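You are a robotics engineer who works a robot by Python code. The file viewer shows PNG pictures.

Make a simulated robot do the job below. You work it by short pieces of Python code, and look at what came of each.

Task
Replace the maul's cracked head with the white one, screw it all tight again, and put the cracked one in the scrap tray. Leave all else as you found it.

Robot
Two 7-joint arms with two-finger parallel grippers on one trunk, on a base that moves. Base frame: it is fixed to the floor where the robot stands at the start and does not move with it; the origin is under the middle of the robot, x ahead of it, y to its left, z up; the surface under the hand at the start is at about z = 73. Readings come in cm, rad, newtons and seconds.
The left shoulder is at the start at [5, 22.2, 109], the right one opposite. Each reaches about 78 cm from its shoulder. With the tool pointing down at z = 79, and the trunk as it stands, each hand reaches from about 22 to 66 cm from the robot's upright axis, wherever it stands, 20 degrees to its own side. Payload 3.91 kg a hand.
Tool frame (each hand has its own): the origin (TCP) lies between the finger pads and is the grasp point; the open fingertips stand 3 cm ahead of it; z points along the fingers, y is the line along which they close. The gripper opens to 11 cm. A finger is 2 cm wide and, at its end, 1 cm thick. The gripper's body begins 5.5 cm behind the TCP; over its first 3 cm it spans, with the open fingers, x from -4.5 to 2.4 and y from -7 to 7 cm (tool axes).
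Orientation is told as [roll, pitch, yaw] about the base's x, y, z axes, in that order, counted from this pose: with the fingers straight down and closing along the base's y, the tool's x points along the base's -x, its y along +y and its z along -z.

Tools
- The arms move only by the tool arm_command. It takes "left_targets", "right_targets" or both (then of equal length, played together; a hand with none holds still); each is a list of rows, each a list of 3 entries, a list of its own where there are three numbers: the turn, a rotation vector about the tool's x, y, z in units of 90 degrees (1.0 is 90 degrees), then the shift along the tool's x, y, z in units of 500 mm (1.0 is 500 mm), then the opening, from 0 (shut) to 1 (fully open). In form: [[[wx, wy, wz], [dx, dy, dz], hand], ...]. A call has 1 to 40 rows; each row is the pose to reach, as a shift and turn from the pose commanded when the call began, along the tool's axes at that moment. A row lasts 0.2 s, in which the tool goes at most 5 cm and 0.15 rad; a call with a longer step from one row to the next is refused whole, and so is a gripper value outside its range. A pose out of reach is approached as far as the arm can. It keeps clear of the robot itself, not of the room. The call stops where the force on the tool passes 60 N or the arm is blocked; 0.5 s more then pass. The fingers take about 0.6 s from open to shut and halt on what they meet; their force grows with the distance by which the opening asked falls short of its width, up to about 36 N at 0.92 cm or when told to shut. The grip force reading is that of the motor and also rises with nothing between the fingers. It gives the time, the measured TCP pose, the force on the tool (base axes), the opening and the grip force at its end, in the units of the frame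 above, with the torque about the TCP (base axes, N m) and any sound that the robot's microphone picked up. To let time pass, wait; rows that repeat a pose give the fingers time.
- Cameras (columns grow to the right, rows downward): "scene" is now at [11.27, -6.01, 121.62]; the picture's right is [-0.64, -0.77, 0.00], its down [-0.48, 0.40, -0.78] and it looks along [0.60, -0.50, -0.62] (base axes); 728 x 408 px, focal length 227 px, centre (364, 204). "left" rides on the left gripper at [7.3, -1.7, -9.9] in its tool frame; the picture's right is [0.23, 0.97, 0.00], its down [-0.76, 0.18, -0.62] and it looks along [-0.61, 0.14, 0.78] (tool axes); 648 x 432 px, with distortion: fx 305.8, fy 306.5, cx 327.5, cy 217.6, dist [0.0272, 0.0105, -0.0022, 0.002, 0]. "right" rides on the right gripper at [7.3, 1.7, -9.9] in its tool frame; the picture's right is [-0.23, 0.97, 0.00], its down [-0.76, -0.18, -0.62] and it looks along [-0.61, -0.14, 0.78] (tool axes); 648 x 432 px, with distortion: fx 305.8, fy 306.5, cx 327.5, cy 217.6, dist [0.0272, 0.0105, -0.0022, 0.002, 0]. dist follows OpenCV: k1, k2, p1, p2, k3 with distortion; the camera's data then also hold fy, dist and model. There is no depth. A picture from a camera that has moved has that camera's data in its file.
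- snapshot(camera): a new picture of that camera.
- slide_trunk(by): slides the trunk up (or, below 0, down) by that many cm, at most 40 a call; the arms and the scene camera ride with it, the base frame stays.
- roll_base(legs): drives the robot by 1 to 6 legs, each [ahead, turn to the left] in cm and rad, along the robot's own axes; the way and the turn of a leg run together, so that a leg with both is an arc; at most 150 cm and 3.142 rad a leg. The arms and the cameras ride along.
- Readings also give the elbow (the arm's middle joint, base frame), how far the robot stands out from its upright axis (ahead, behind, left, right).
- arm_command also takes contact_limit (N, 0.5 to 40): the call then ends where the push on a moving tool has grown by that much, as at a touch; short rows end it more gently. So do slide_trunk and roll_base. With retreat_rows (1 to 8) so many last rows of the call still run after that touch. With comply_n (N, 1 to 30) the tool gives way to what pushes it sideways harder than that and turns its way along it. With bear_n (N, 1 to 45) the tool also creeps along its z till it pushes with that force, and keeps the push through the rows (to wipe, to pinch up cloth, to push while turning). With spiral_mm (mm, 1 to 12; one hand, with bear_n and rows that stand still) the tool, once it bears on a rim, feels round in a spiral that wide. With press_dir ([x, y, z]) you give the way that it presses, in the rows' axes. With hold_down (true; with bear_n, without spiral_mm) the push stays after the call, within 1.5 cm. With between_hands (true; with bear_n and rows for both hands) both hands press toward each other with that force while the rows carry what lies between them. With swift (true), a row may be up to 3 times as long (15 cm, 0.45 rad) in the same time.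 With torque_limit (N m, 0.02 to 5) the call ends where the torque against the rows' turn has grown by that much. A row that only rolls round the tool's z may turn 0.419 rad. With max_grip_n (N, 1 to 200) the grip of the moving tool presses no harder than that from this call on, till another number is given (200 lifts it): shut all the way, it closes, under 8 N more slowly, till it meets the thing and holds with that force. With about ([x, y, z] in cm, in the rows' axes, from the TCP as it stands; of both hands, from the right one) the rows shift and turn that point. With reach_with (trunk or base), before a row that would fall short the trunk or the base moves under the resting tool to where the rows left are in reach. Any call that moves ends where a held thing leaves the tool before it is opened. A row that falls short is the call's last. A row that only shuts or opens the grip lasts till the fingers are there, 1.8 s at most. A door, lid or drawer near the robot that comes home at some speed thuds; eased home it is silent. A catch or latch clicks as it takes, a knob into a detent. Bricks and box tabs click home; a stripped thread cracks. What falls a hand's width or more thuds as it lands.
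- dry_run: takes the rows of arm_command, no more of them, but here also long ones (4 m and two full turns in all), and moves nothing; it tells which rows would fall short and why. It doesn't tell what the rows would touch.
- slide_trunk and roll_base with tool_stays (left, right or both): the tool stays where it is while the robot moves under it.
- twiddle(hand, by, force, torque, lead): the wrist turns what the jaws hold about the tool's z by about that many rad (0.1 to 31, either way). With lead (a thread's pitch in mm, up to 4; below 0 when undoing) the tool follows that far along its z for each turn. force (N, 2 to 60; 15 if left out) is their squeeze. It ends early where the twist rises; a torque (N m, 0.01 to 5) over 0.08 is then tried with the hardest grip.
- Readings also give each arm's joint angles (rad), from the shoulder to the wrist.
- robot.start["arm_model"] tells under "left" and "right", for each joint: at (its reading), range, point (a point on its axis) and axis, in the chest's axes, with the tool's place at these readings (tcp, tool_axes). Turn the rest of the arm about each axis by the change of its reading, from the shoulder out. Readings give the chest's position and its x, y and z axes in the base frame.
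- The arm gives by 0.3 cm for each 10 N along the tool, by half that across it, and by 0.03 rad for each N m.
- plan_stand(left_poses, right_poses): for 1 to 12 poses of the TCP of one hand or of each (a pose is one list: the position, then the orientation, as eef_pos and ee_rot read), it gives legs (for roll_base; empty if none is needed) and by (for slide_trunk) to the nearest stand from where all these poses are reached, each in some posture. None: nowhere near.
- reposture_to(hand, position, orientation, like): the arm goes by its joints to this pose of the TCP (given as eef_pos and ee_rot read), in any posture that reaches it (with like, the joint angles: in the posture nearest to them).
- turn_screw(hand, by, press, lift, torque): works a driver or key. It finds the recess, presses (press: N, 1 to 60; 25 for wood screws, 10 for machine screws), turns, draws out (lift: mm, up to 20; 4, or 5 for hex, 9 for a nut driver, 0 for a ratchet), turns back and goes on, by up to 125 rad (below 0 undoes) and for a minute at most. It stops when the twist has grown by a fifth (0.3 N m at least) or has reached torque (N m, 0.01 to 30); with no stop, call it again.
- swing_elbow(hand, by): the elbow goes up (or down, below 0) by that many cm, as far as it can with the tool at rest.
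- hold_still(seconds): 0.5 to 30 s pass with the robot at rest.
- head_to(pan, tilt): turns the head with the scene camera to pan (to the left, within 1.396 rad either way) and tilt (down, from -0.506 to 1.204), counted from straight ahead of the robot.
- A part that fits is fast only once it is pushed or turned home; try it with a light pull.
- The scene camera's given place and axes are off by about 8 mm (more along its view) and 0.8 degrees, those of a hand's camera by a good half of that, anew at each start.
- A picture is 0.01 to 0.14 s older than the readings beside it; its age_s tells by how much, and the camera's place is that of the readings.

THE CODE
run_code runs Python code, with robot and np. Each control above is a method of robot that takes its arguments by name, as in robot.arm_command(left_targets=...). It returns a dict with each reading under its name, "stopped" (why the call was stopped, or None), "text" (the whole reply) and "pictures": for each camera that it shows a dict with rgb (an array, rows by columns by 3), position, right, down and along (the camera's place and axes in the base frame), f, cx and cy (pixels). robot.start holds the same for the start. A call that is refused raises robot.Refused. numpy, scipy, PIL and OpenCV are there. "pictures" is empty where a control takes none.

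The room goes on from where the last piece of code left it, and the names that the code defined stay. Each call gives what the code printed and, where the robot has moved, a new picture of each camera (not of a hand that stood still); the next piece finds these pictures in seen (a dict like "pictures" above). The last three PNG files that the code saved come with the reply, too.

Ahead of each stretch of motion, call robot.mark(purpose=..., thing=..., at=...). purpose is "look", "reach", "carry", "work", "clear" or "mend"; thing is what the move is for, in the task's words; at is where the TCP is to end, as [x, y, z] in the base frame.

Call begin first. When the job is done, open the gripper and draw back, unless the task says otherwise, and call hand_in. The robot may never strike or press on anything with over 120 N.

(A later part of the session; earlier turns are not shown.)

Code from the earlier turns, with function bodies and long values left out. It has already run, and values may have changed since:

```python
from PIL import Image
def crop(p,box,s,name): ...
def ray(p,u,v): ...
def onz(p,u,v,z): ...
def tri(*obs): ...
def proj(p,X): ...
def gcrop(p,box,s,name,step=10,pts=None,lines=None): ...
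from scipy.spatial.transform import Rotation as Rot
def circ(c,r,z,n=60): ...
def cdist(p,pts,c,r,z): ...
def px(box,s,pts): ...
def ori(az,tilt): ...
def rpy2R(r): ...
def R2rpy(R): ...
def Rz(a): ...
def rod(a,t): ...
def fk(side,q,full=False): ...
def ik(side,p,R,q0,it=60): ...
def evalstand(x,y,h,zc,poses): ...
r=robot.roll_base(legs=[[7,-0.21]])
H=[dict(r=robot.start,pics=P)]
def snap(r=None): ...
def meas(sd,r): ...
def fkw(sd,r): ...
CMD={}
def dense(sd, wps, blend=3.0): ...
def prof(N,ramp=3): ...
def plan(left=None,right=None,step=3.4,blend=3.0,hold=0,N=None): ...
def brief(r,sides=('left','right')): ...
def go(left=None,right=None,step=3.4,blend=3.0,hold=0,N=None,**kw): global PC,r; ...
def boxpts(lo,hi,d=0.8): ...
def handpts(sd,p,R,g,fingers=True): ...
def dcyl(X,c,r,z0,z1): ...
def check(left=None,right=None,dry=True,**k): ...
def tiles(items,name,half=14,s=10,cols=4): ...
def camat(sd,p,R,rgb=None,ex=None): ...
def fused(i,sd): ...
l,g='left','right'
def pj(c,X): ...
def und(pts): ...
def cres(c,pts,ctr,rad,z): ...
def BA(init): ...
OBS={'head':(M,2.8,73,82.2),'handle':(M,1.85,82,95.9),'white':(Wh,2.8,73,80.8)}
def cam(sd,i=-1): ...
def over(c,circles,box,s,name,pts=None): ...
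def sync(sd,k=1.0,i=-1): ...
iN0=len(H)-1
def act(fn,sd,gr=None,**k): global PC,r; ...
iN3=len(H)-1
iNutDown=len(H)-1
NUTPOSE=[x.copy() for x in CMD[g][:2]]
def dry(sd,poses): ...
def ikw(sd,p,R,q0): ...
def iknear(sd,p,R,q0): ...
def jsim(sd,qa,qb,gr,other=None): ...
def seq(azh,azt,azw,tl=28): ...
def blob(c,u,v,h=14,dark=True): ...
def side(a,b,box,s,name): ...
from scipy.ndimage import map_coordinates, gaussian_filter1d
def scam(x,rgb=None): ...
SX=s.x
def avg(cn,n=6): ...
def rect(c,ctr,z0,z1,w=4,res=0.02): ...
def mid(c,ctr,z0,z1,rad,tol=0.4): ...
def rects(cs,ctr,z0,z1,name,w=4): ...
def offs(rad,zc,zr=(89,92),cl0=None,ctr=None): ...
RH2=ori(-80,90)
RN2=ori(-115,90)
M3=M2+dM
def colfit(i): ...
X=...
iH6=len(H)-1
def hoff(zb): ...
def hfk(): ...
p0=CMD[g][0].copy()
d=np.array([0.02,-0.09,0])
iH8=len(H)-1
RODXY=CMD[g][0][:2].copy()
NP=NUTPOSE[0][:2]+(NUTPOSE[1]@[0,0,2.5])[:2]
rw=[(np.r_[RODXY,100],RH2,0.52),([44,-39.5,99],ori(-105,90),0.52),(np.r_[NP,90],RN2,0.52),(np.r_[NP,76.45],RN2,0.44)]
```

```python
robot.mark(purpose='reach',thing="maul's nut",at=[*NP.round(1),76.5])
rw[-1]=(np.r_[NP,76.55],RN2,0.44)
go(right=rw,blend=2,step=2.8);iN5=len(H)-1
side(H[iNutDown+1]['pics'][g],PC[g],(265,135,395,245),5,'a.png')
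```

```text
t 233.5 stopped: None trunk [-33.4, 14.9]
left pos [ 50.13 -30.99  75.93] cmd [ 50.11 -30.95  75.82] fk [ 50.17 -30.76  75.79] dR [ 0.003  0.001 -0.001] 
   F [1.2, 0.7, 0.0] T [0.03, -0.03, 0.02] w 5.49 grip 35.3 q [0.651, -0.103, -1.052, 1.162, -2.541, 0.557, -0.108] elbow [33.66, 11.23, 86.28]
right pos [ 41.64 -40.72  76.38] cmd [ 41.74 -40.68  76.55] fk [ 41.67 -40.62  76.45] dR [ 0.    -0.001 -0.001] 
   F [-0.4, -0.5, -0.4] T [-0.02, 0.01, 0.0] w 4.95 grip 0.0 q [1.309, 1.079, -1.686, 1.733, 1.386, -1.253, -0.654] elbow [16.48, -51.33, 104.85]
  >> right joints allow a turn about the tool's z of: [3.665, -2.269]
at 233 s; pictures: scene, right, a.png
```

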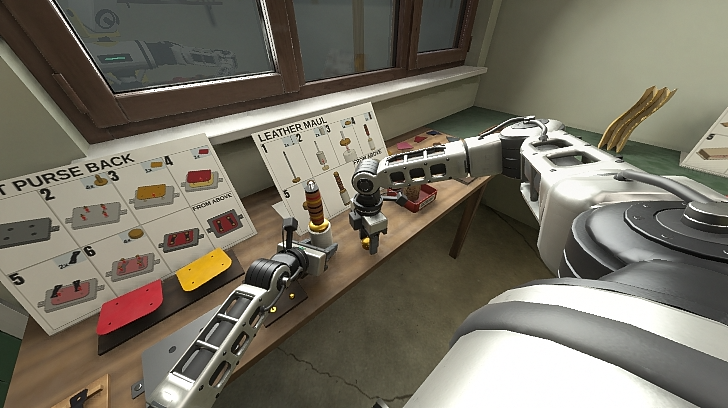

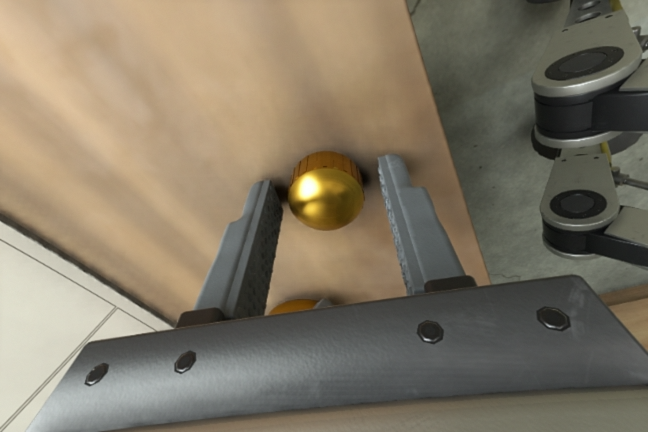

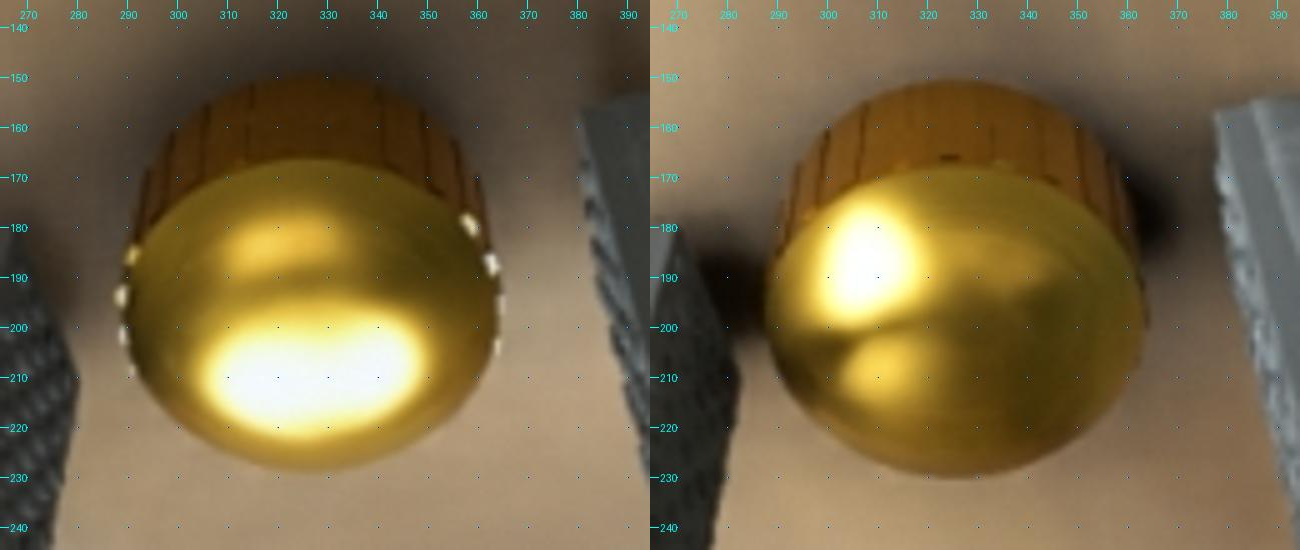

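```python
go(right=[(None,None,0.2)],N=1);iN6=len(H)-1
robot.mark(purpose='carry',thing="maul's nut",at=[*RODXY.round(1),98.0])
hovN=np.r_[RODXY,98.8]
rw=[(np.r_[NP,88],RN2,0.2),([43.5,-39,99.5],ori(-100,90),0.2),(hovN+[-1.2,-1.2,1.2],RH2,0.2),(hovN,RH2,0.2)]
check(right=rw,blend=1.5,step=2.8,dry=False)
go(right=rw,blend=1.5,step=2.8);iN7=len(H)-1
cs=scam(SX,avg('scene'));c=dict(cam(g),rgb=avg('right',3))
rects([cs,c],RODXY,86,100,'a.png')
p,R=fused(-1,g);p1,R1=fused(iN6,g);print((p+R@[0,0,3.35]).round(2),(R@R1.T@[0,0,1]).round(4))
print(mid(c,RODXY,95.8,96.6,1.72,0.25),mid(c,RODXY,88,90,1.7,0.25),mid(cs,RODXY,87,91,1.7,0.3))
side(H[iN3]['pics'][g],PC[g],(265,105,395,245),5,'b.png')
```

```text
t 234.0 stopped: None trunk [-33.4, 14.9]
left pos [ 50.13 -30.99  75.93] cmd [ 50.11 -30.95  75.82] fk [ 50.15 -30.79  75.87] dR [ 0.003  0.001 -0.001] 
   F [0.8, 0.3, -0.5] T [0.01, -0.03, 0.02] w 5.49 grip 35.7 q [0.651, -0.103, -1.052, 1.164, -2.541, 0.557, -0.106] elbow [33.66, 11.23, 86.28]
right pos [ 41.66 -40.73  76.4 ] cmd [ 41.74 -40.68  76.55] fk [ 41.74 -40.61  76.5 ] dR [ 0.    -0.001 -0.002] 
   F [0.8, -0.6, 1.7] T [0.04, 0.0, 0.01] w 3.29 grip 35.8 q [1.309, 1.079, -1.684, 1.733, 1.386, -1.253, -0.656] elbow [16.48, -51.33, 104.85]
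  >> right joints allow a turn about the tool's z of: [3.665, -2.269]
15 rows {'hands': (6.77, 0), 'right-bench': (1.22, 0), 'right-head': (4.24, 0), 'right-nut': (-0.62, 0), 'right-rod': (1.07, 14), 'right-old': (16.45, 0), 'right-handle': (0.9, 14), 'right-sheet': (13.09, 0)}
t 237.3 stopped: None trunk [-33.4, 14.9]
left pos [ 50.13 -30.99  75.93] cmd [ 50.11 -30.95  75.82] fk [ 50.18 -30.77  75.82] dR [ 0.003  0.001 -0.001] 
   F [0.3, 0.4, -0.9] T [0.04, -0.03, 0.04] w 5.49 grip 35.6 q [0.651, -0.103, -1.052, 1.162, -2.541, 0.557, -0.106] elbow [33.65, 11.32, 86.39]
right pos [ 50.84 -32.1   98.7 ] cmd [ 50.55 -32.2   98.8 ] fk [ 50.78 -32.1   98.74] dR [ 0.001 -0.004  0.004] 
   F [0.8, 0.2, -1.0] T [0.0, 0.02, 0.03] w 3.29 grip 35.4 q [1.698, 0.724, -1.477, 1.517, 1.656, -1.751, -1.155] elbow [25.99, -46.28, 112.26]
  >> right joints allow a turn about the tool's z of: [4.189, -1.745]
[ 50.78 -32.12  95.38] [-2.6e-03 -5.0e-04  1.0e+00]
(np.float64(0.22), np.float64(3.4), array([ 1.  , -0.03])) (np.float64(-0.03), np.float64(3.46), array([ 1.  , -0.03])) (np.float64(-0.12), np.float64(3.36), array([-0.59, -0.81]))
at 237 s; pictures: scene, right, a.png, b.png
```

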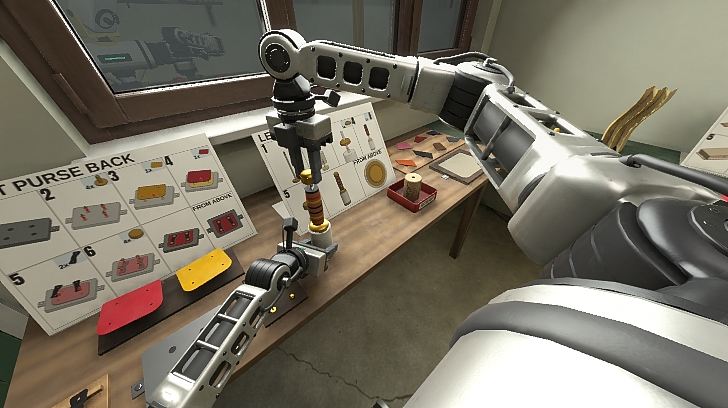

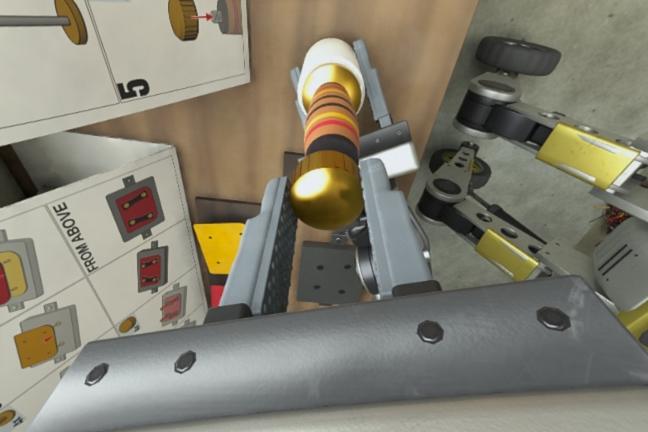

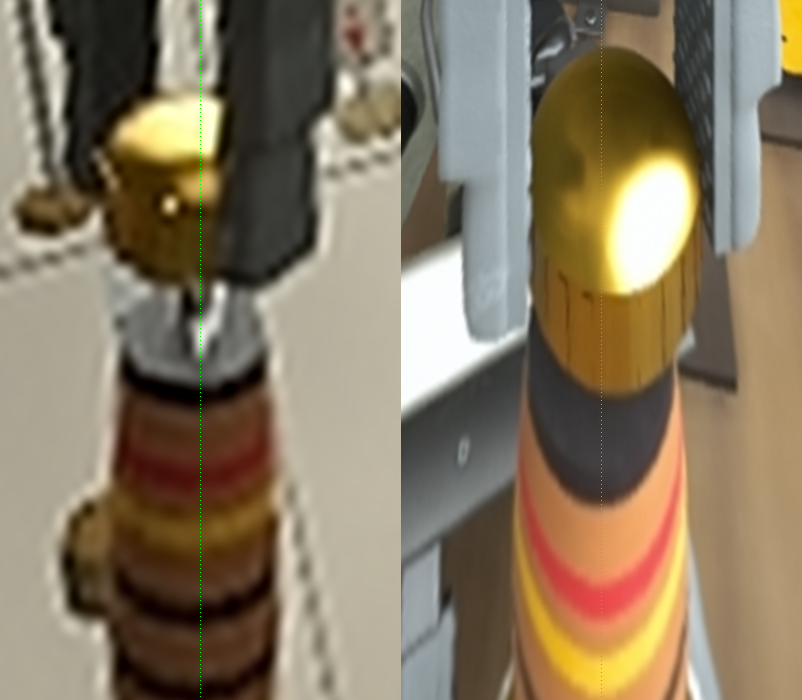

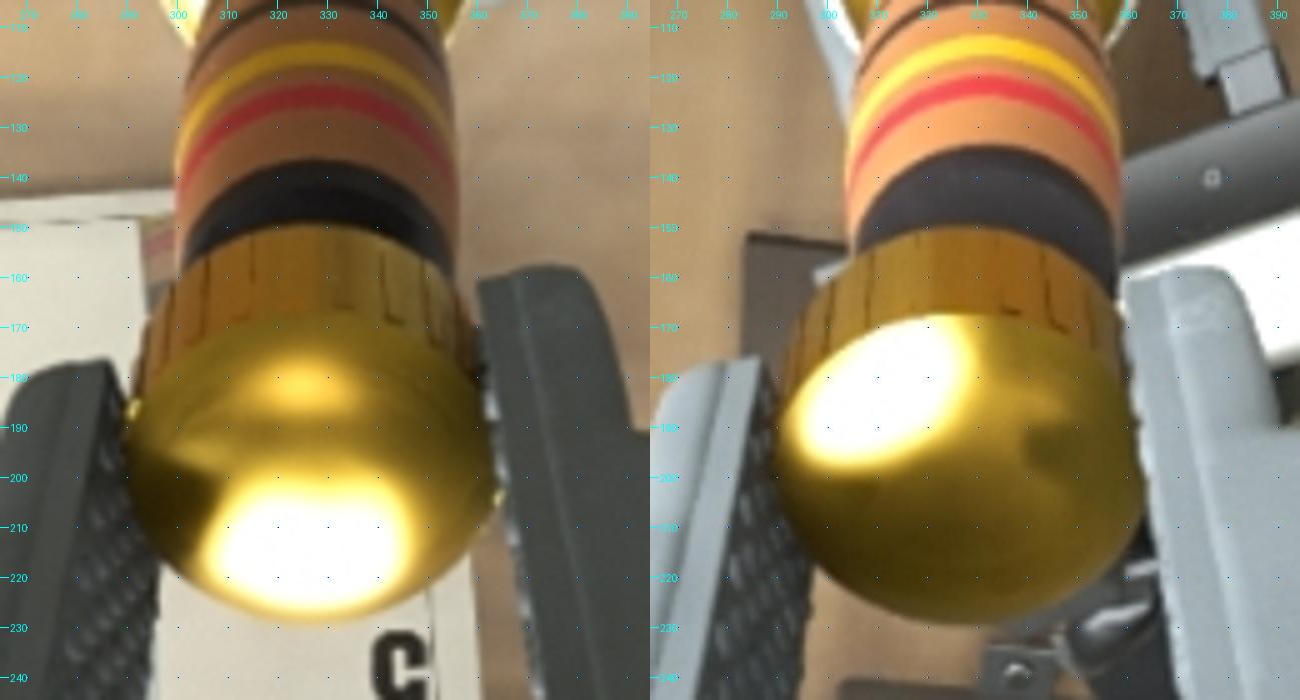

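```python
p0=CMD[g][0].copy();d=np.array([-0.17,-0.03,0])
go(right=[(p0+d+[0,0,-0.15],None,0.2),(p0+d+[0,0,-1.3],None,0.2)],N=9,blend=0,contact_limit=3.5);iN8=len(H)-1
cs=scam(SX,avg('scene'));c=dict(cam(g),rgb=avg('right',3))
rects([cs,c],RODXY,86,100,'a.png')
p,R=fused(-1,g);print((p+R@[0,0,3.35]).round(2),(R@R1.T@[0,0,1]).round(4))
side(H[iN3]['pics'][g],PC[g],(265,105,395,245),5,'b.png')
```

```text
t 239.5 stopped: stopped in row 9 (right hand): the force on the tool changed by as much as was asked; the commanded pose now lies on the row's line, as far along as the tool got trunk [-33.5, 14.8]
left pos [ 50.12 -31.    75.94] cmd [ 50.11 -30.95  75.82] fk [ 50.01 -30.88  75.82] dR [ 0.003 -0.001 -0.001] 
   F [-0.3, -0.2, 0.2] T [0.0, -0.01, 0.0] w 5.49 grip 36.2 q [0.651, -0.105, -1.054, 1.161, -2.541, 0.553, -0.11] elbow [33.71, 11.21, 86.55]
right pos [ 50.46 -32.36  97.68] cmd [ 50.46 -32.36  97.68] fk [ 50.35 -32.15  97.5 ] dR [0. 0. 0.] 
   F [1.2, 1.2, -2.1] T [0.02, 0.01, -0.01] w 3.3 grip 35.7 q [1.684, 0.742, -1.494, 1.545, 1.651, -1.723, -1.148] elbow [25.76, -46.65, 112.02]
  >> right joints allow a turn about the tool's z of: [4.189, -1.745]
  >> stopped in row 9 (right hand): the force on the tool changed by as much as was asked; the commanded pose now lies on the row's line, as far along as the tool got
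[ 50.41 -32.22  94.32] [-0.0022 -0.002   1.    ]
at 240 s; pictures: scene, right, a.png, b.png
```

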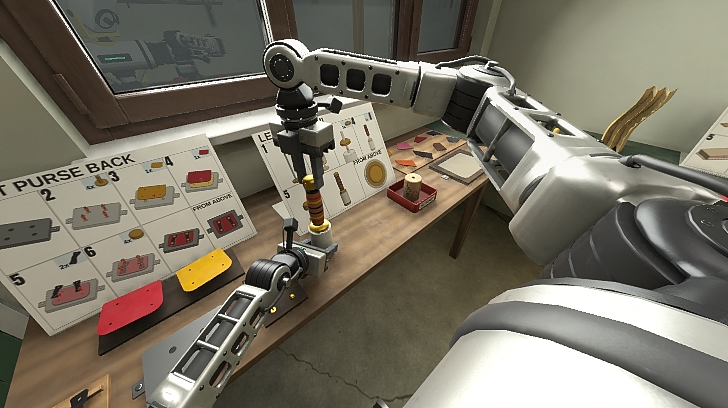

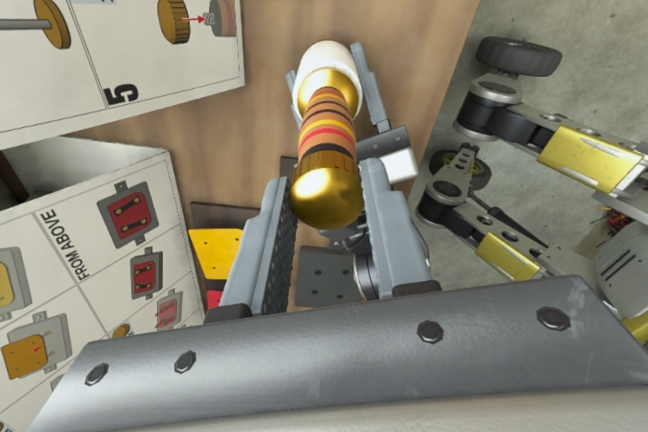

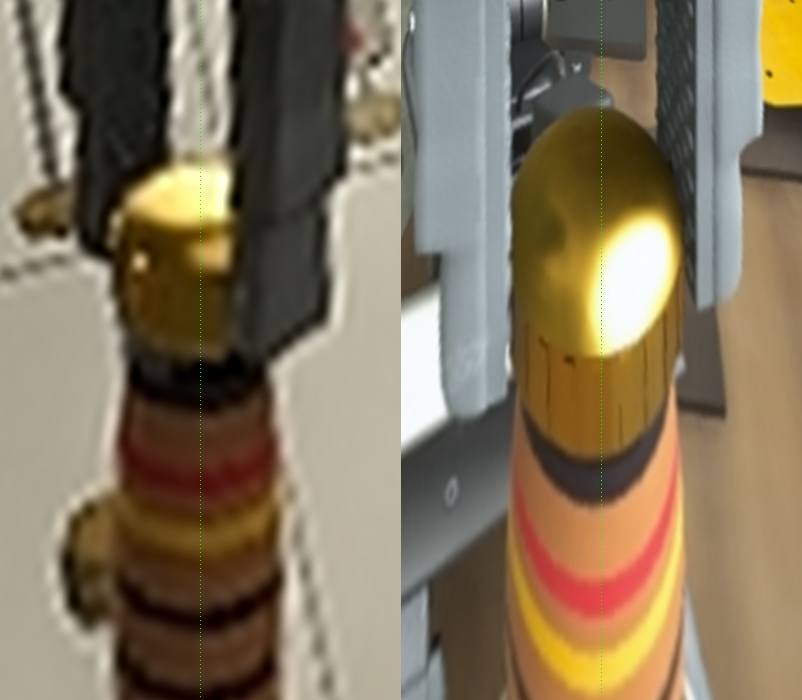

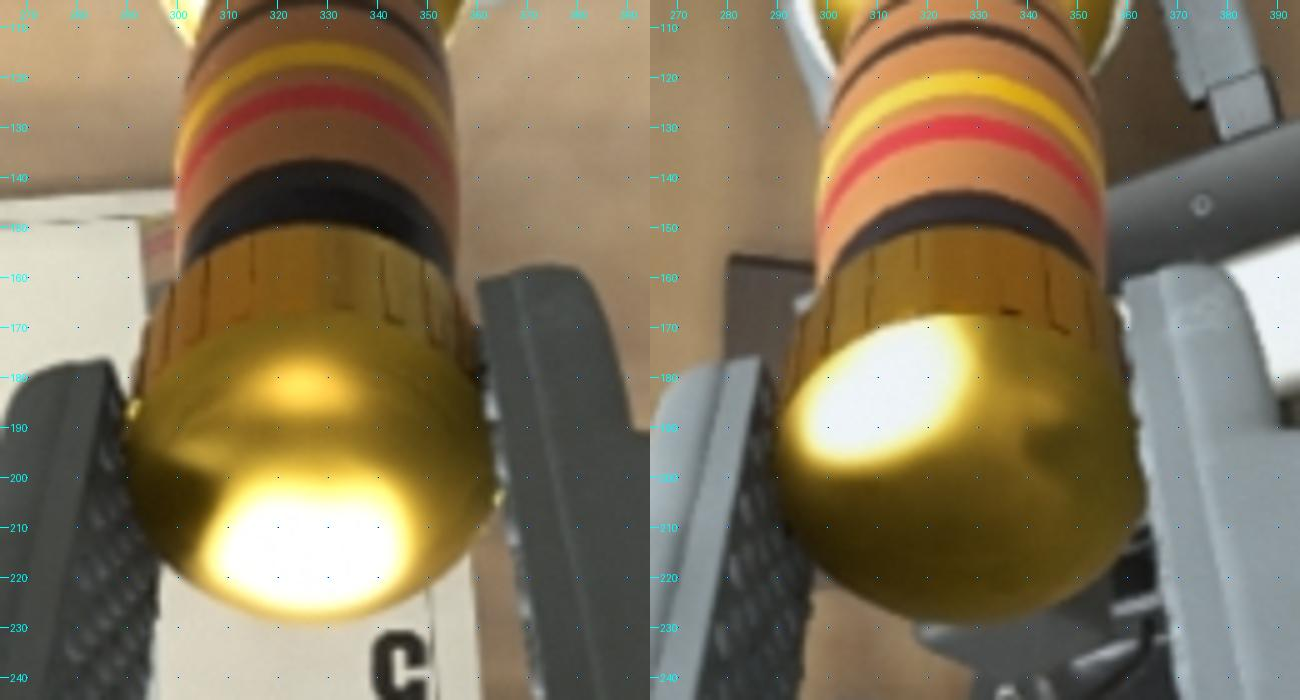

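```python
robot.mark(purpose='work',thing="maul's nut",at=[*RODXY.round(1),96.9])
act('twiddle',g,hand='right',by=12.5,force=20,torque=0.3,lead=1.5);iN9=len(H)-1
side(H[iN8]['pics'][g],PC[g],(265,105,395,245),5,'b.png')
rects([cs,scam(SX,avg('scene')),scam(SX,H[1]['pics']['scene']['rgb'])],RODXY,86,100,'a.png')
```

```text
t 264.4 stopped: None trunk [-33.5, 14.8]
left pos [ 50.12 -31.    75.93] cmd [ 50.11 -30.95  75.82] fk [ 50.03 -30.83  75.72] dR [ 0.003  0.001 -0.001] 
   F [0.3, -0.3, 0.1] T [0.0, 0.1, -0.02] w 5.49 grip 36.1 q [0.651, -0.105, -1.054, 1.157, -2.536, 0.552, -0.112] elbow [33.71, 11.21, 86.55]
right pos [ 50.57 -32.07  97.29] cmd [ 50.52 -32.09  97.39] fk [ 50.5  -32.04  97.29] dR [-0.001  0.001  0.001] 
   F [1.0, 0.4, -0.4] T [0.0, 0.0, 0.01] w 5.12 grip 0.0 q [1.347, 0.642, -0.991, 1.531, 1.358, -2.007, 1.913] elbow [27.36, -44.81, 104.87]
  >> fingers rolled: 12.497
  >> strokes: 5
at 264 s; pictures: scene, right, b.png, a.png
```

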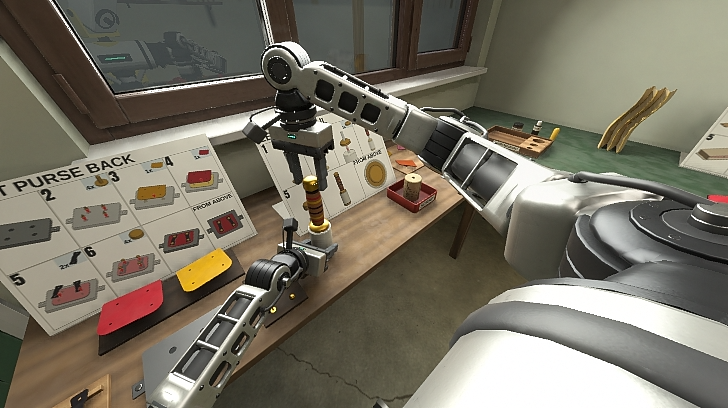

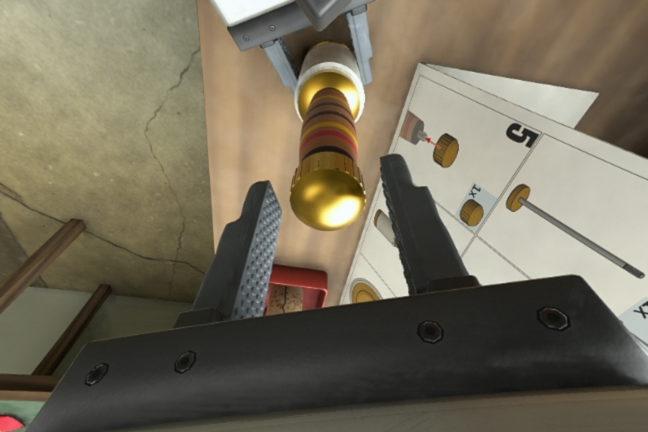

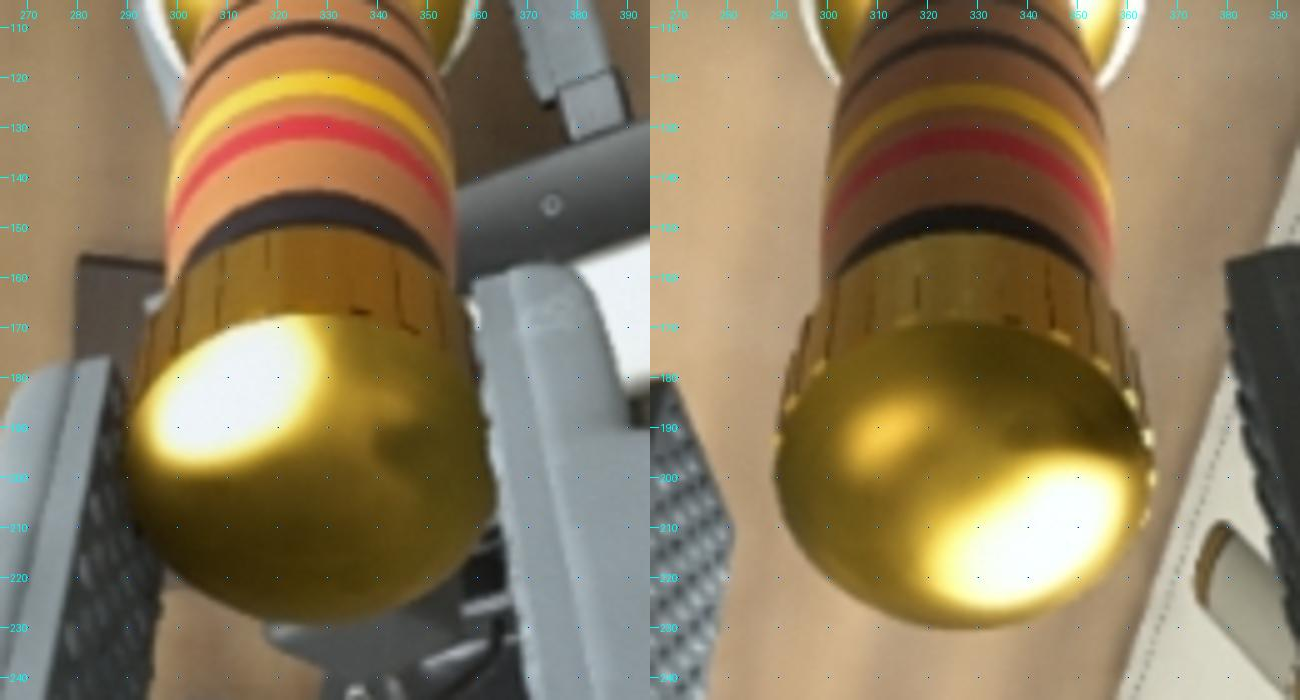

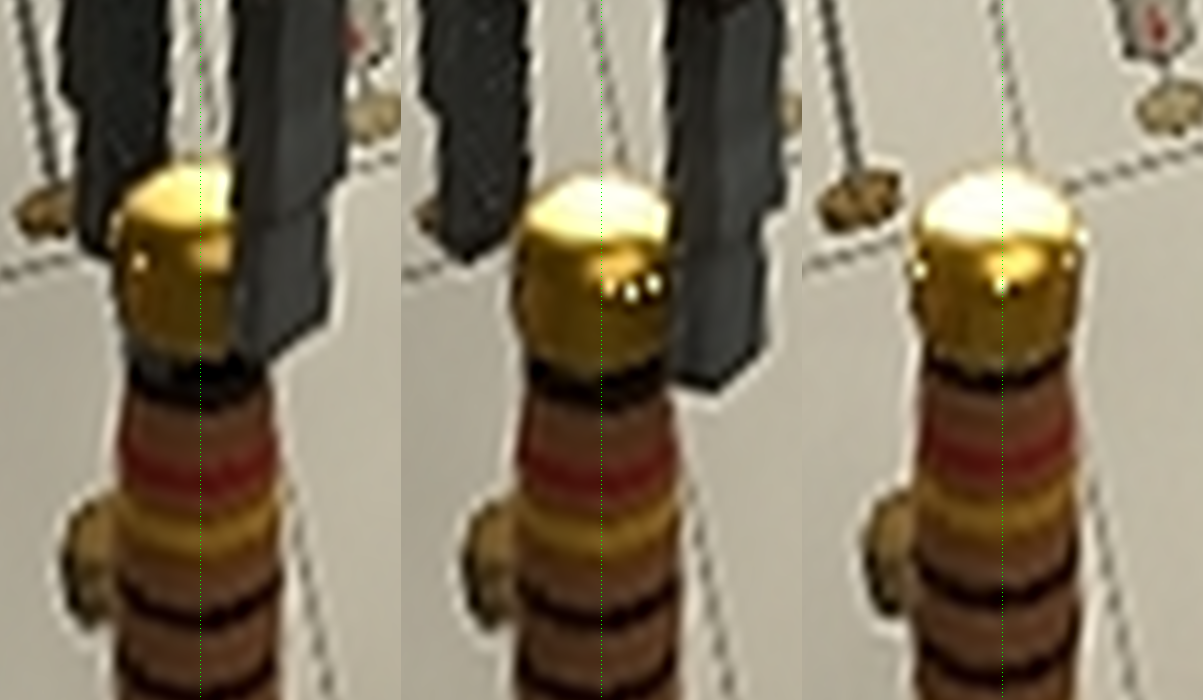

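```python
p,R=fused(-1,g);print(R[:,2],p+R@[0,0,2.5]);print(r['text'])
```

```text
[-0.00960158 -0.00422927 -0.99994496] [ 50.4919136  -32.09894347  94.88603063]
clock: 264.4
left_eef_pos: [50.12, -31.0, 75.93]
left_ee_rot: [0.001, 1.044, 1.885]
left_ft_force: [0.3, -0.3, 0.1]
left_mean force: [0.57, 0.38, -0.13]
left_ft_torque: [0.0, 0.1, -0.02]
left_width: 5.49
left_finger_force: 36.1
left_joint angles: [0.651, -0.105, -1.054, 1.157, -2.536, 0.552, -0.112]
left_elbow: [33.71, 11.21, 86.55]
right_eef_pos: [50.57, -32.07, 97.29]
right_ee_rot: [-0.012, -0.003, -1.334]
right_ft_force: [1.0, 0.4, -0.4]
right_mean force: [0.13, 0.47, -0.23]
right_ft_torque: [0.0, 0.0, 0.01]
right_width: 5.12
right_finger_force: 0.0
right_joint angles: [1.347, 0.642, -0.991, 1.531, 1.358, -2.007, 1.913]
right_elbow: [27.36, -44.81, 104.87]
trunk travel left (down, up): [-33.5, 14.8]
robot x, y, heading: [7.08, -0.62, -0.213]
stands out: [55.5, 29.3, 29.3, 46.1]
chest position: [6.88, -0.65, 109.17]
chest axes: [[0.9773, -0.2119, -0.0001], [0.2119, 0.9773, 0.0], [0.0001, 0.0, 1.0]]
head pan, tilt: [-0.691, 0.67]
fingers rolled: 12.497
strokes: 5
at 264 s; pictures: none, as the robot has not moved
```

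```python
f=prof(9,2)
rows=[[[0,0,float(-3.1*t/(np.pi/2))],[0,0,0],0.42] for t in f]
act('arm_command',g,right_targets=rows)
act('twiddle',g,hand='right',by=28,force=20,torque=0.8,lead=1.4);iN10=len(H)-1
side(H[iN0]['pics'][g],PC[g],(265,105,395,245),5,'b.png')
rects([scam(SX,avg('scene')),scam(SX,H[1]['pics']['scene']['rgb'])],RODXY,86,100,'a.png')
```

```text
t 266.6 stopped: None trunk [-33.5, 14.8]
left pos [ 50.12 -31.    75.93] cmd [ 50.11 -30.95  75.82] fk [ 50.17 -30.82  75.87] dR [0.003 0.001 0.   ] 
   F [0.7, -0.2, -0.2] T [-0.1, 0.11, 0.04] w 5.49 grip 35.8 q [0.651, -0.105, -1.056, 1.15, -2.534, 0.545, -0.115] elbow [33.17, 11.44, 86.48]
right pos [ 50.47 -32.04  97.42] cmd [ 50.49 -32.08  97.45] fk [ 50.54 -32.05  97.45] dR [ 0.001  0.    -0.   ] 
   F [0.5, -0.5, -0.3] T [0.02, 0.03, 0.0] w 4.61 grip 0.0 q [1.553, 0.714, -1.316, 1.532, 1.55, -1.824, -1.169] elbow [26.64, -46.26, 109.66]
  >> right joints allow a turn about the tool's z of: [4.189, -1.745]
t 297.8 stopped: it turns too hard, or the strokes slip, at about 0.50 N m trunk [-33.7, 14.5]
left pos [ 50.   -30.91  75.85] cmd [ 50.11 -30.95  75.82] fk [ 50.15 -30.82  75.88] dR [ 0.004  0.001 -0.001] 
   F [-1.3, 0.2, -0.6] T [0.04, 0.1, 0.08] w 5.49 grip 36.0 q [0.649, -0.106, -1.054, 1.152, -2.541, 0.548, -0.11] elbow [33.69, 11.46, 86.65]
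right pos [ 50.56 -32.27  97.06] cmd [ 50.54 -32.2   97.14] fk [ 50.55 -32.11  97.12] dR [0.001 0.    0.001] 
   F [-0.6, 0.3, 0.0] T [0.0, 0.0, -0.01] w 5.09 grip 0.0 q [1.304, 0.63, -0.941, 1.536, 1.319, -2.026, 2.3] elbow [27.63, -44.54, 104.33]
  >> fingers rolled: 12.566
  >> strokes: 6
  >> stopped: it turns too hard, or the strokes slip, at about 0.50 N m
at 298 s; pictures: scene, right, b.png, a.png
```

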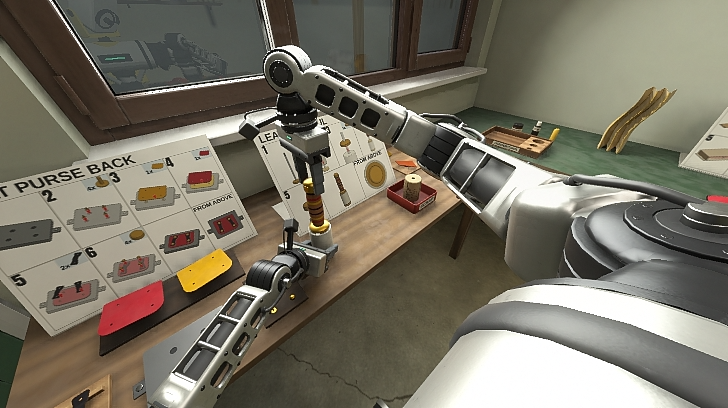

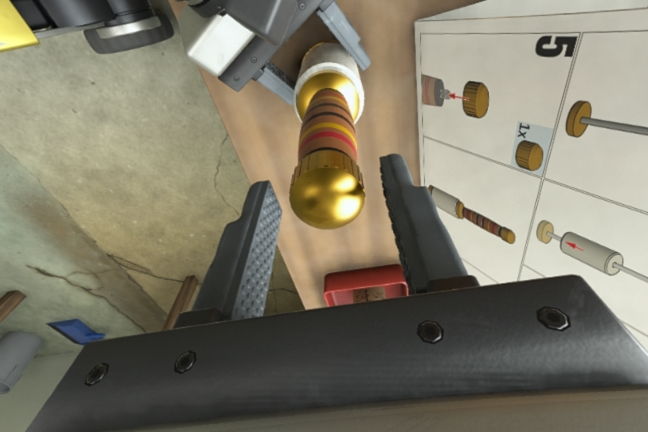

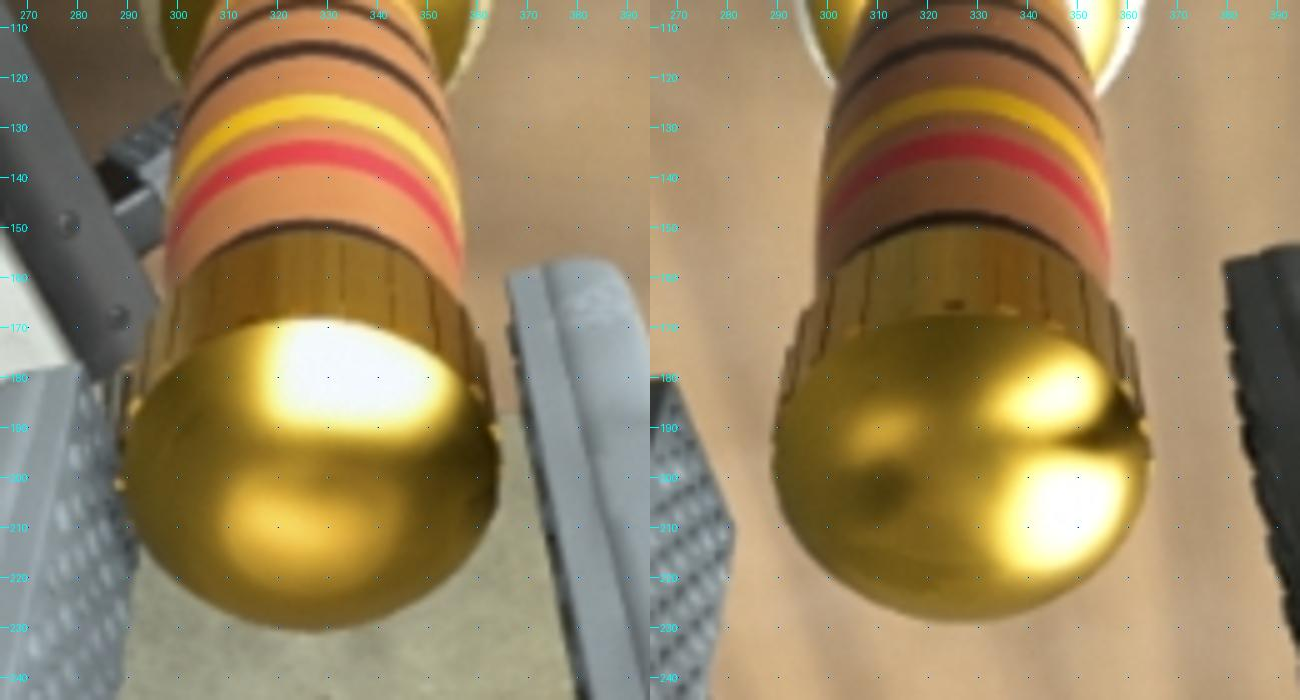

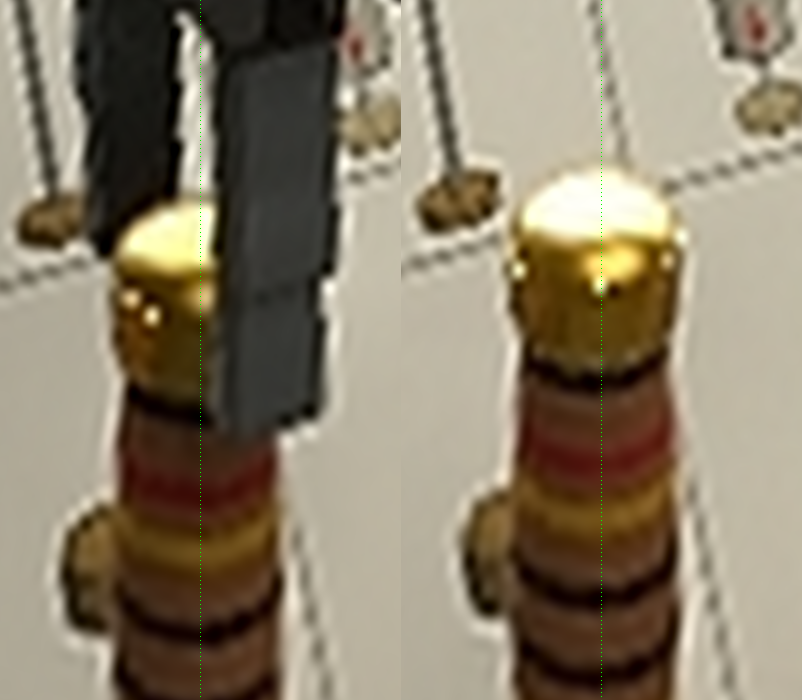

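```python
p,R=fused(-1,g);az=np.degrees(np.arctan2(R[1,0],R[0,0]));print(az,R[:,2],p+R@[0,0,2.5])
ctr=(p+R@[0,0,2.5])[:2]
go(right=[(np.r_[ctr,96.75],ori(az+50,90),0.38)],step=3.4)
go(right=[(None,None,0.0)],N=1);iN11=len(H)-1
side(H[iN0]['pics'][g],PC[g],(265,105,395,245),5,'b.png')
```

```text
80.67675256889076 [-0.00733451  0.00134564 -0.9999722 ] [ 50.52453849 -32.19981133  94.64356516]
t 299.9 stopped: None trunk [-33.7, 14.5]
left pos [ 50.01 -30.91  75.85] cmd [ 50.11 -30.95  75.82] fk [ 50.14 -30.87  75.89] dR [ 0.004  0.001 -0.002] 
   F [-1.3, 0.4, 0.1] T [0.01, 0.07, 0.0] w 5.49 grip 35.5 q [0.651, -0.106, -1.056, 1.15, -2.536, 0.546, -0.113] elbow [33.69, 11.46, 86.65]
right pos [ 50.42 -32.26  96.77] cmd [ 50.52 -32.2   96.75] fk [ 50.52 -32.14  96.72] dR [ 0.001 -0.     0.004] 
   F [0.7, 0.5, -0.2] T [0.01, 0.0, 0.01] w 4.42 grip 0.0 q [1.536, 0.726, -1.316, 1.548, 1.538, -1.801, 1.459] elbow [26.21, -46.21, 109.07]
  >> right joints allow a turn about the tool's z of: [1.571, -4.363]
t 300.4 stopped: None trunk [-33.7, 14.5]
left pos [ 50.01 -30.91  75.85] cmd [ 50.11 -30.95  75.82] fk [ 50.15 -30.85  75.89] dR [ 0.004  0.001 -0.002] 
   F [-0.4, 0.2, -0.3] T [0.02, 0.09, -0.01] w 5.49 grip 36.0 q [0.651, -0.106, -1.056, 1.15, -2.536, 0.546, -0.115] elbow [33.69, 11.46, 86.65]
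right pos [ 50.44 -32.25  96.78] cmd [ 50.52 -32.2   96.75] fk [ 50.55 -32.15  96.72] dR [ 0.001 -0.     0.004] 
   F [0.9, 1.5, 0.7] T [0.0, -0.02, -0.03] w 3.33 grip 36.1 q [1.536, 0.726, -1.316, 1.548, 1.536, -1.801, 1.457] elbow [26.21, -46.21, 109.07]
  >> right joints allow a turn about the tool's z of: [1.571, -4.363]
at 300 s; pictures: scene, right, b.png
```

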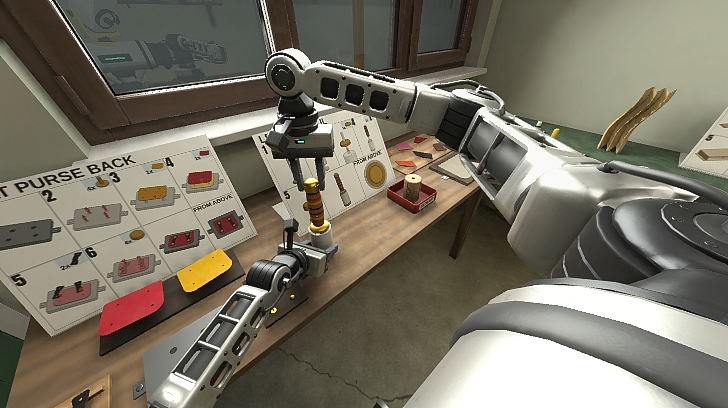

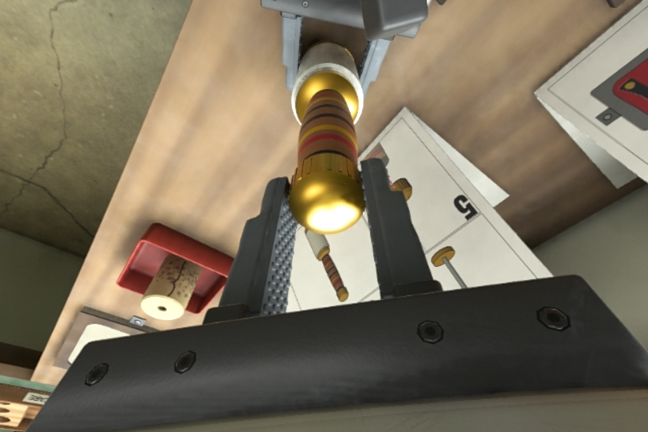

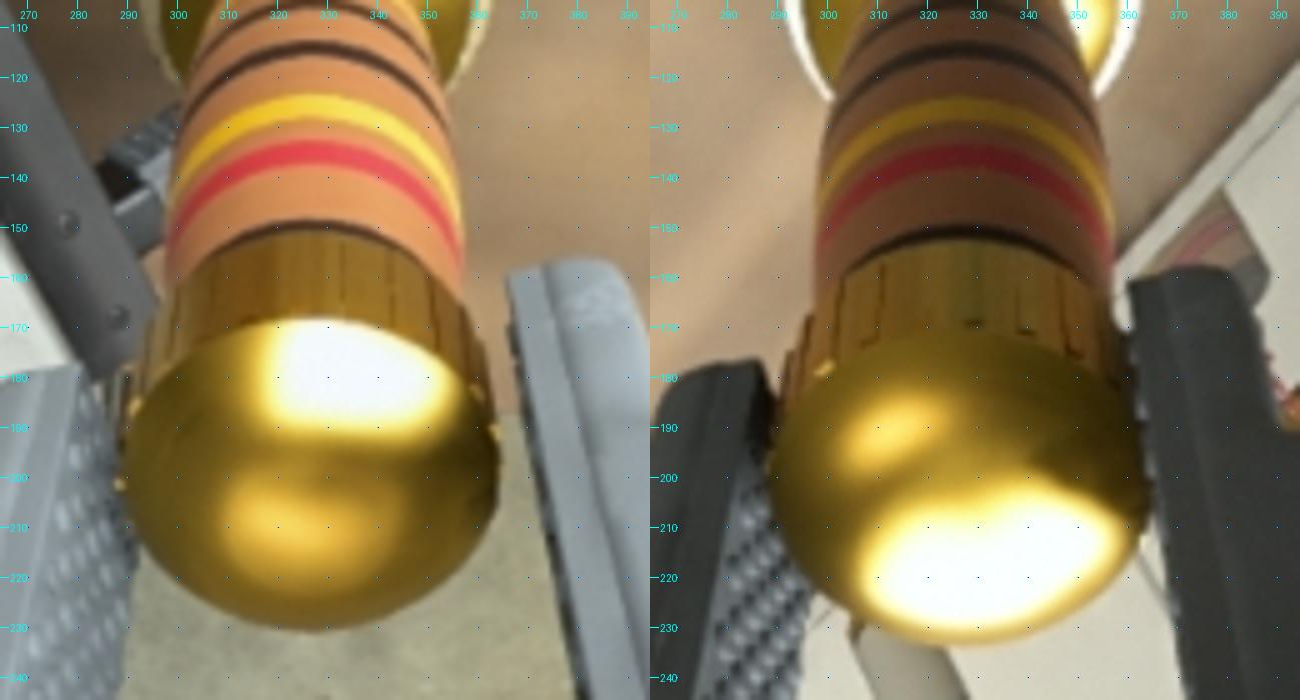

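```python
rows=[[[0,0,float(0.8*t/(np.pi/2))],[0,0,0],0.0] for t in np.linspace(0,1,13)[1:]]
act('arm_command',g,gr=0.0,right_targets=rows,torque_limit=0.8);iN12=len(H)-1
print(Rot.from_matrix(fused(iN11,g)[1].T@fused(-1,g)[1]).as_rotvec())
side(H[iN11]['pics'][g],PC[g],(265,105,395,245),5,'b.png')
side(H[iN11]['pics'][l],PC[l],(240,0,520,290),2.4,'a.png')
```

```text
t 304.4 stopped: None trunk [-33.7, 14.5]
left pos [ 50.   -30.9   75.85] cmd [ 50.11 -30.95  75.82] fk [ 50.11 -30.79  75.77] dR [ 0.003  0.001 -0.013] 
   F [0.3, 0.5, 0.1] T [-0.01, 0.07, -0.33] w 5.49 grip 36.8 q [0.656, -0.101, -1.063, 1.148, -2.513, 0.543, -0.129] elbow [33.68, 11.48, 86.92]
right pos [ 50.39 -32.23  96.79] cmd [ 50.46 -32.21  96.79] fk [ 50.48 -32.15  96.71] dR [-0.    -0.001 -0.001] 
   F [-0.9, -0.7, -0.4] T [-0.04, 0.0, 0.3] w 3.34 grip 35.5 q [1.538, 0.728, -1.319, 1.548, 1.543, -1.799, 2.251] elbow [26.08, -46.68, 109.26]
  >> right joints allow a turn about the tool's z of: [0.698, -5.236]
[5.56488409e-04 2.91510776e-03 7.94594334e-01]
at 304 s; pictures: scene, right, b.png, a.png
```

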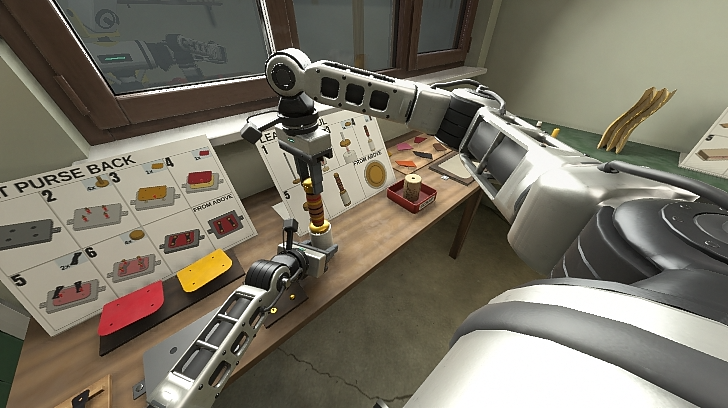

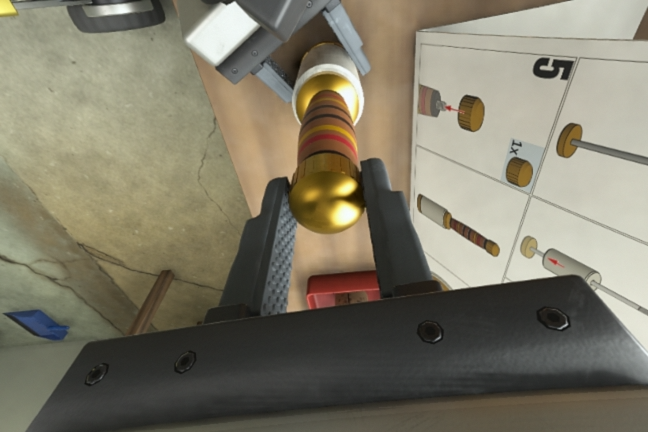

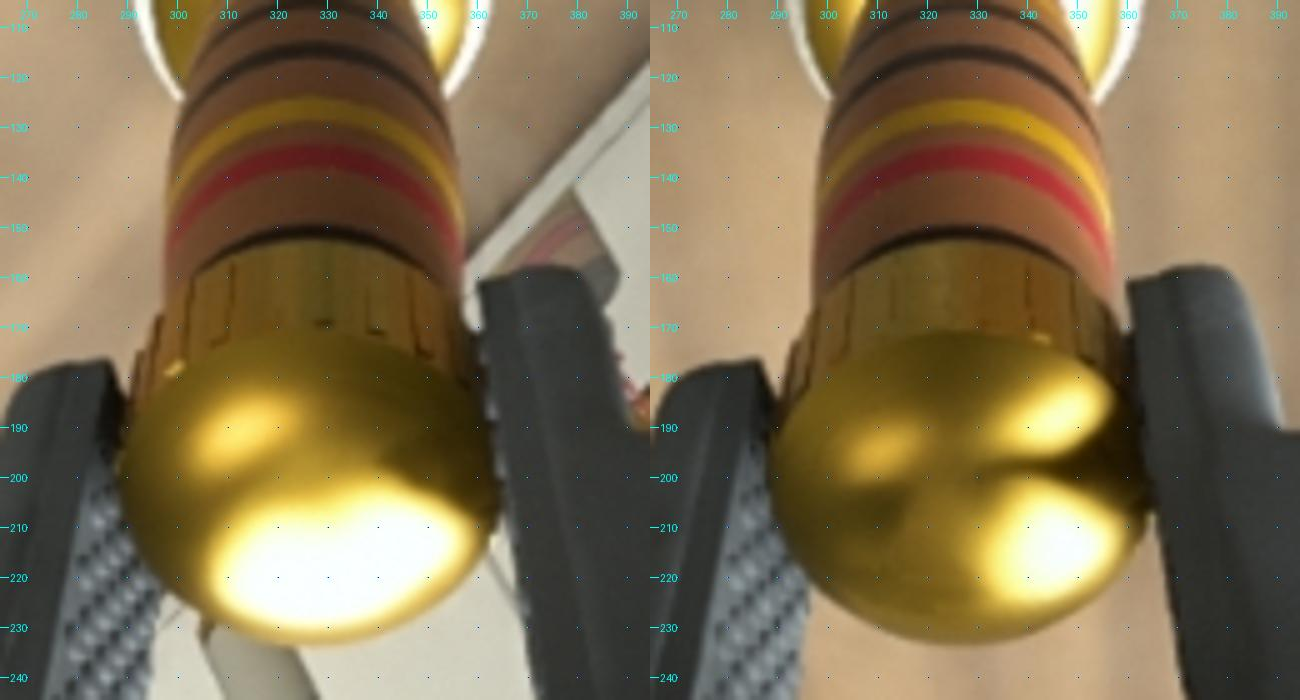

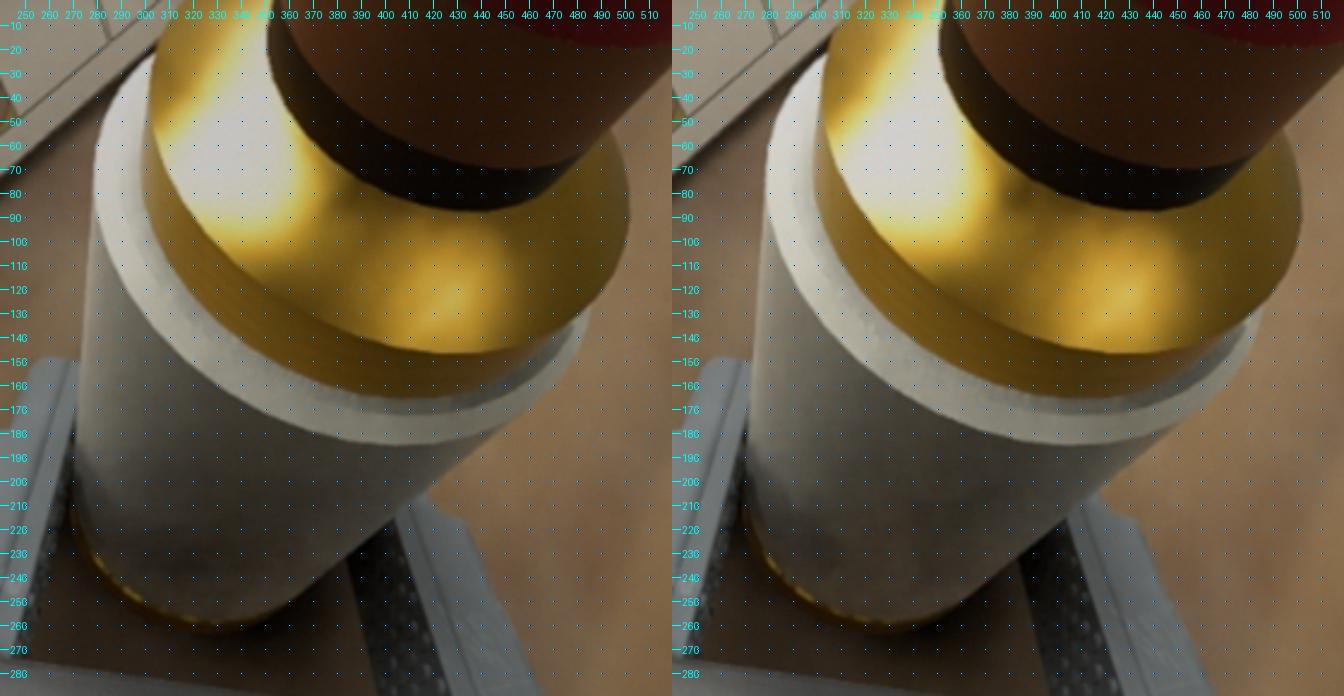

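```python
def unwrap(i,rgb=None):
    c=cam(g,i);p,R=fused(i,g);az=np.degrees(np.arctan2(*(c['position']-p)[[1,0]]))
    if rgb is not None:c['rgb']=rgb
    ctr=(p+R@[0,0,p[2]-94.5])[:2]
    th=np.arange(20,180,0.15);zs=np.arange(95.7,93.2,-0.012)
    X=np.stack(np.broadcast_arrays(ctr[0]+1.72*np.cos(np.radians(th))[None],ctr[1]+1.72*np.sin(np.radians(th))[None],zs[:,None]),-1)
    q=pj(c,X.reshape(-1,3));im=np.stack([map_coordinates(c['rgb'][...,k].astype(float),[q[:,1],q[:,0]],order=3) for k in range(3)],1).reshape(len(zs),len(th),3)
    im[:,abs(th-az)>62]=0;im[:6,np.isclose((th+.01)%10,0,atol=.15)]=255;print(az);return im
Image.fromarray(np.clip(1.6*np.vstack([unwrap(iN10),unwrap(iN11-1),unwrap(iN11),unwrap(iN12,avg('right'))]),0,255).astype(np.uint8)).save('a.png')
ims=[]
for i in (iH8,iN9,iN10,iN11,iN12):
    ims.append(np.array(Image.fromarray(H[i]['pics'][l]['rgb'][215:268,265:375]).resize((660,318),Image.BICUBIC)))
ims.append(ims[0]*0)
Image.fromarray(np.clip(2.5*np.vstack([np.hstack(ims[k:k+2]) for k in (0,2,4)]).astype(float),0,255).astype(np.uint8)).save('b.png')
```

```text
67.00678561417604
117.68874706356495
117.76328740242029
72.11742570741066
at 304 s; pictures: a.png, b.png
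```

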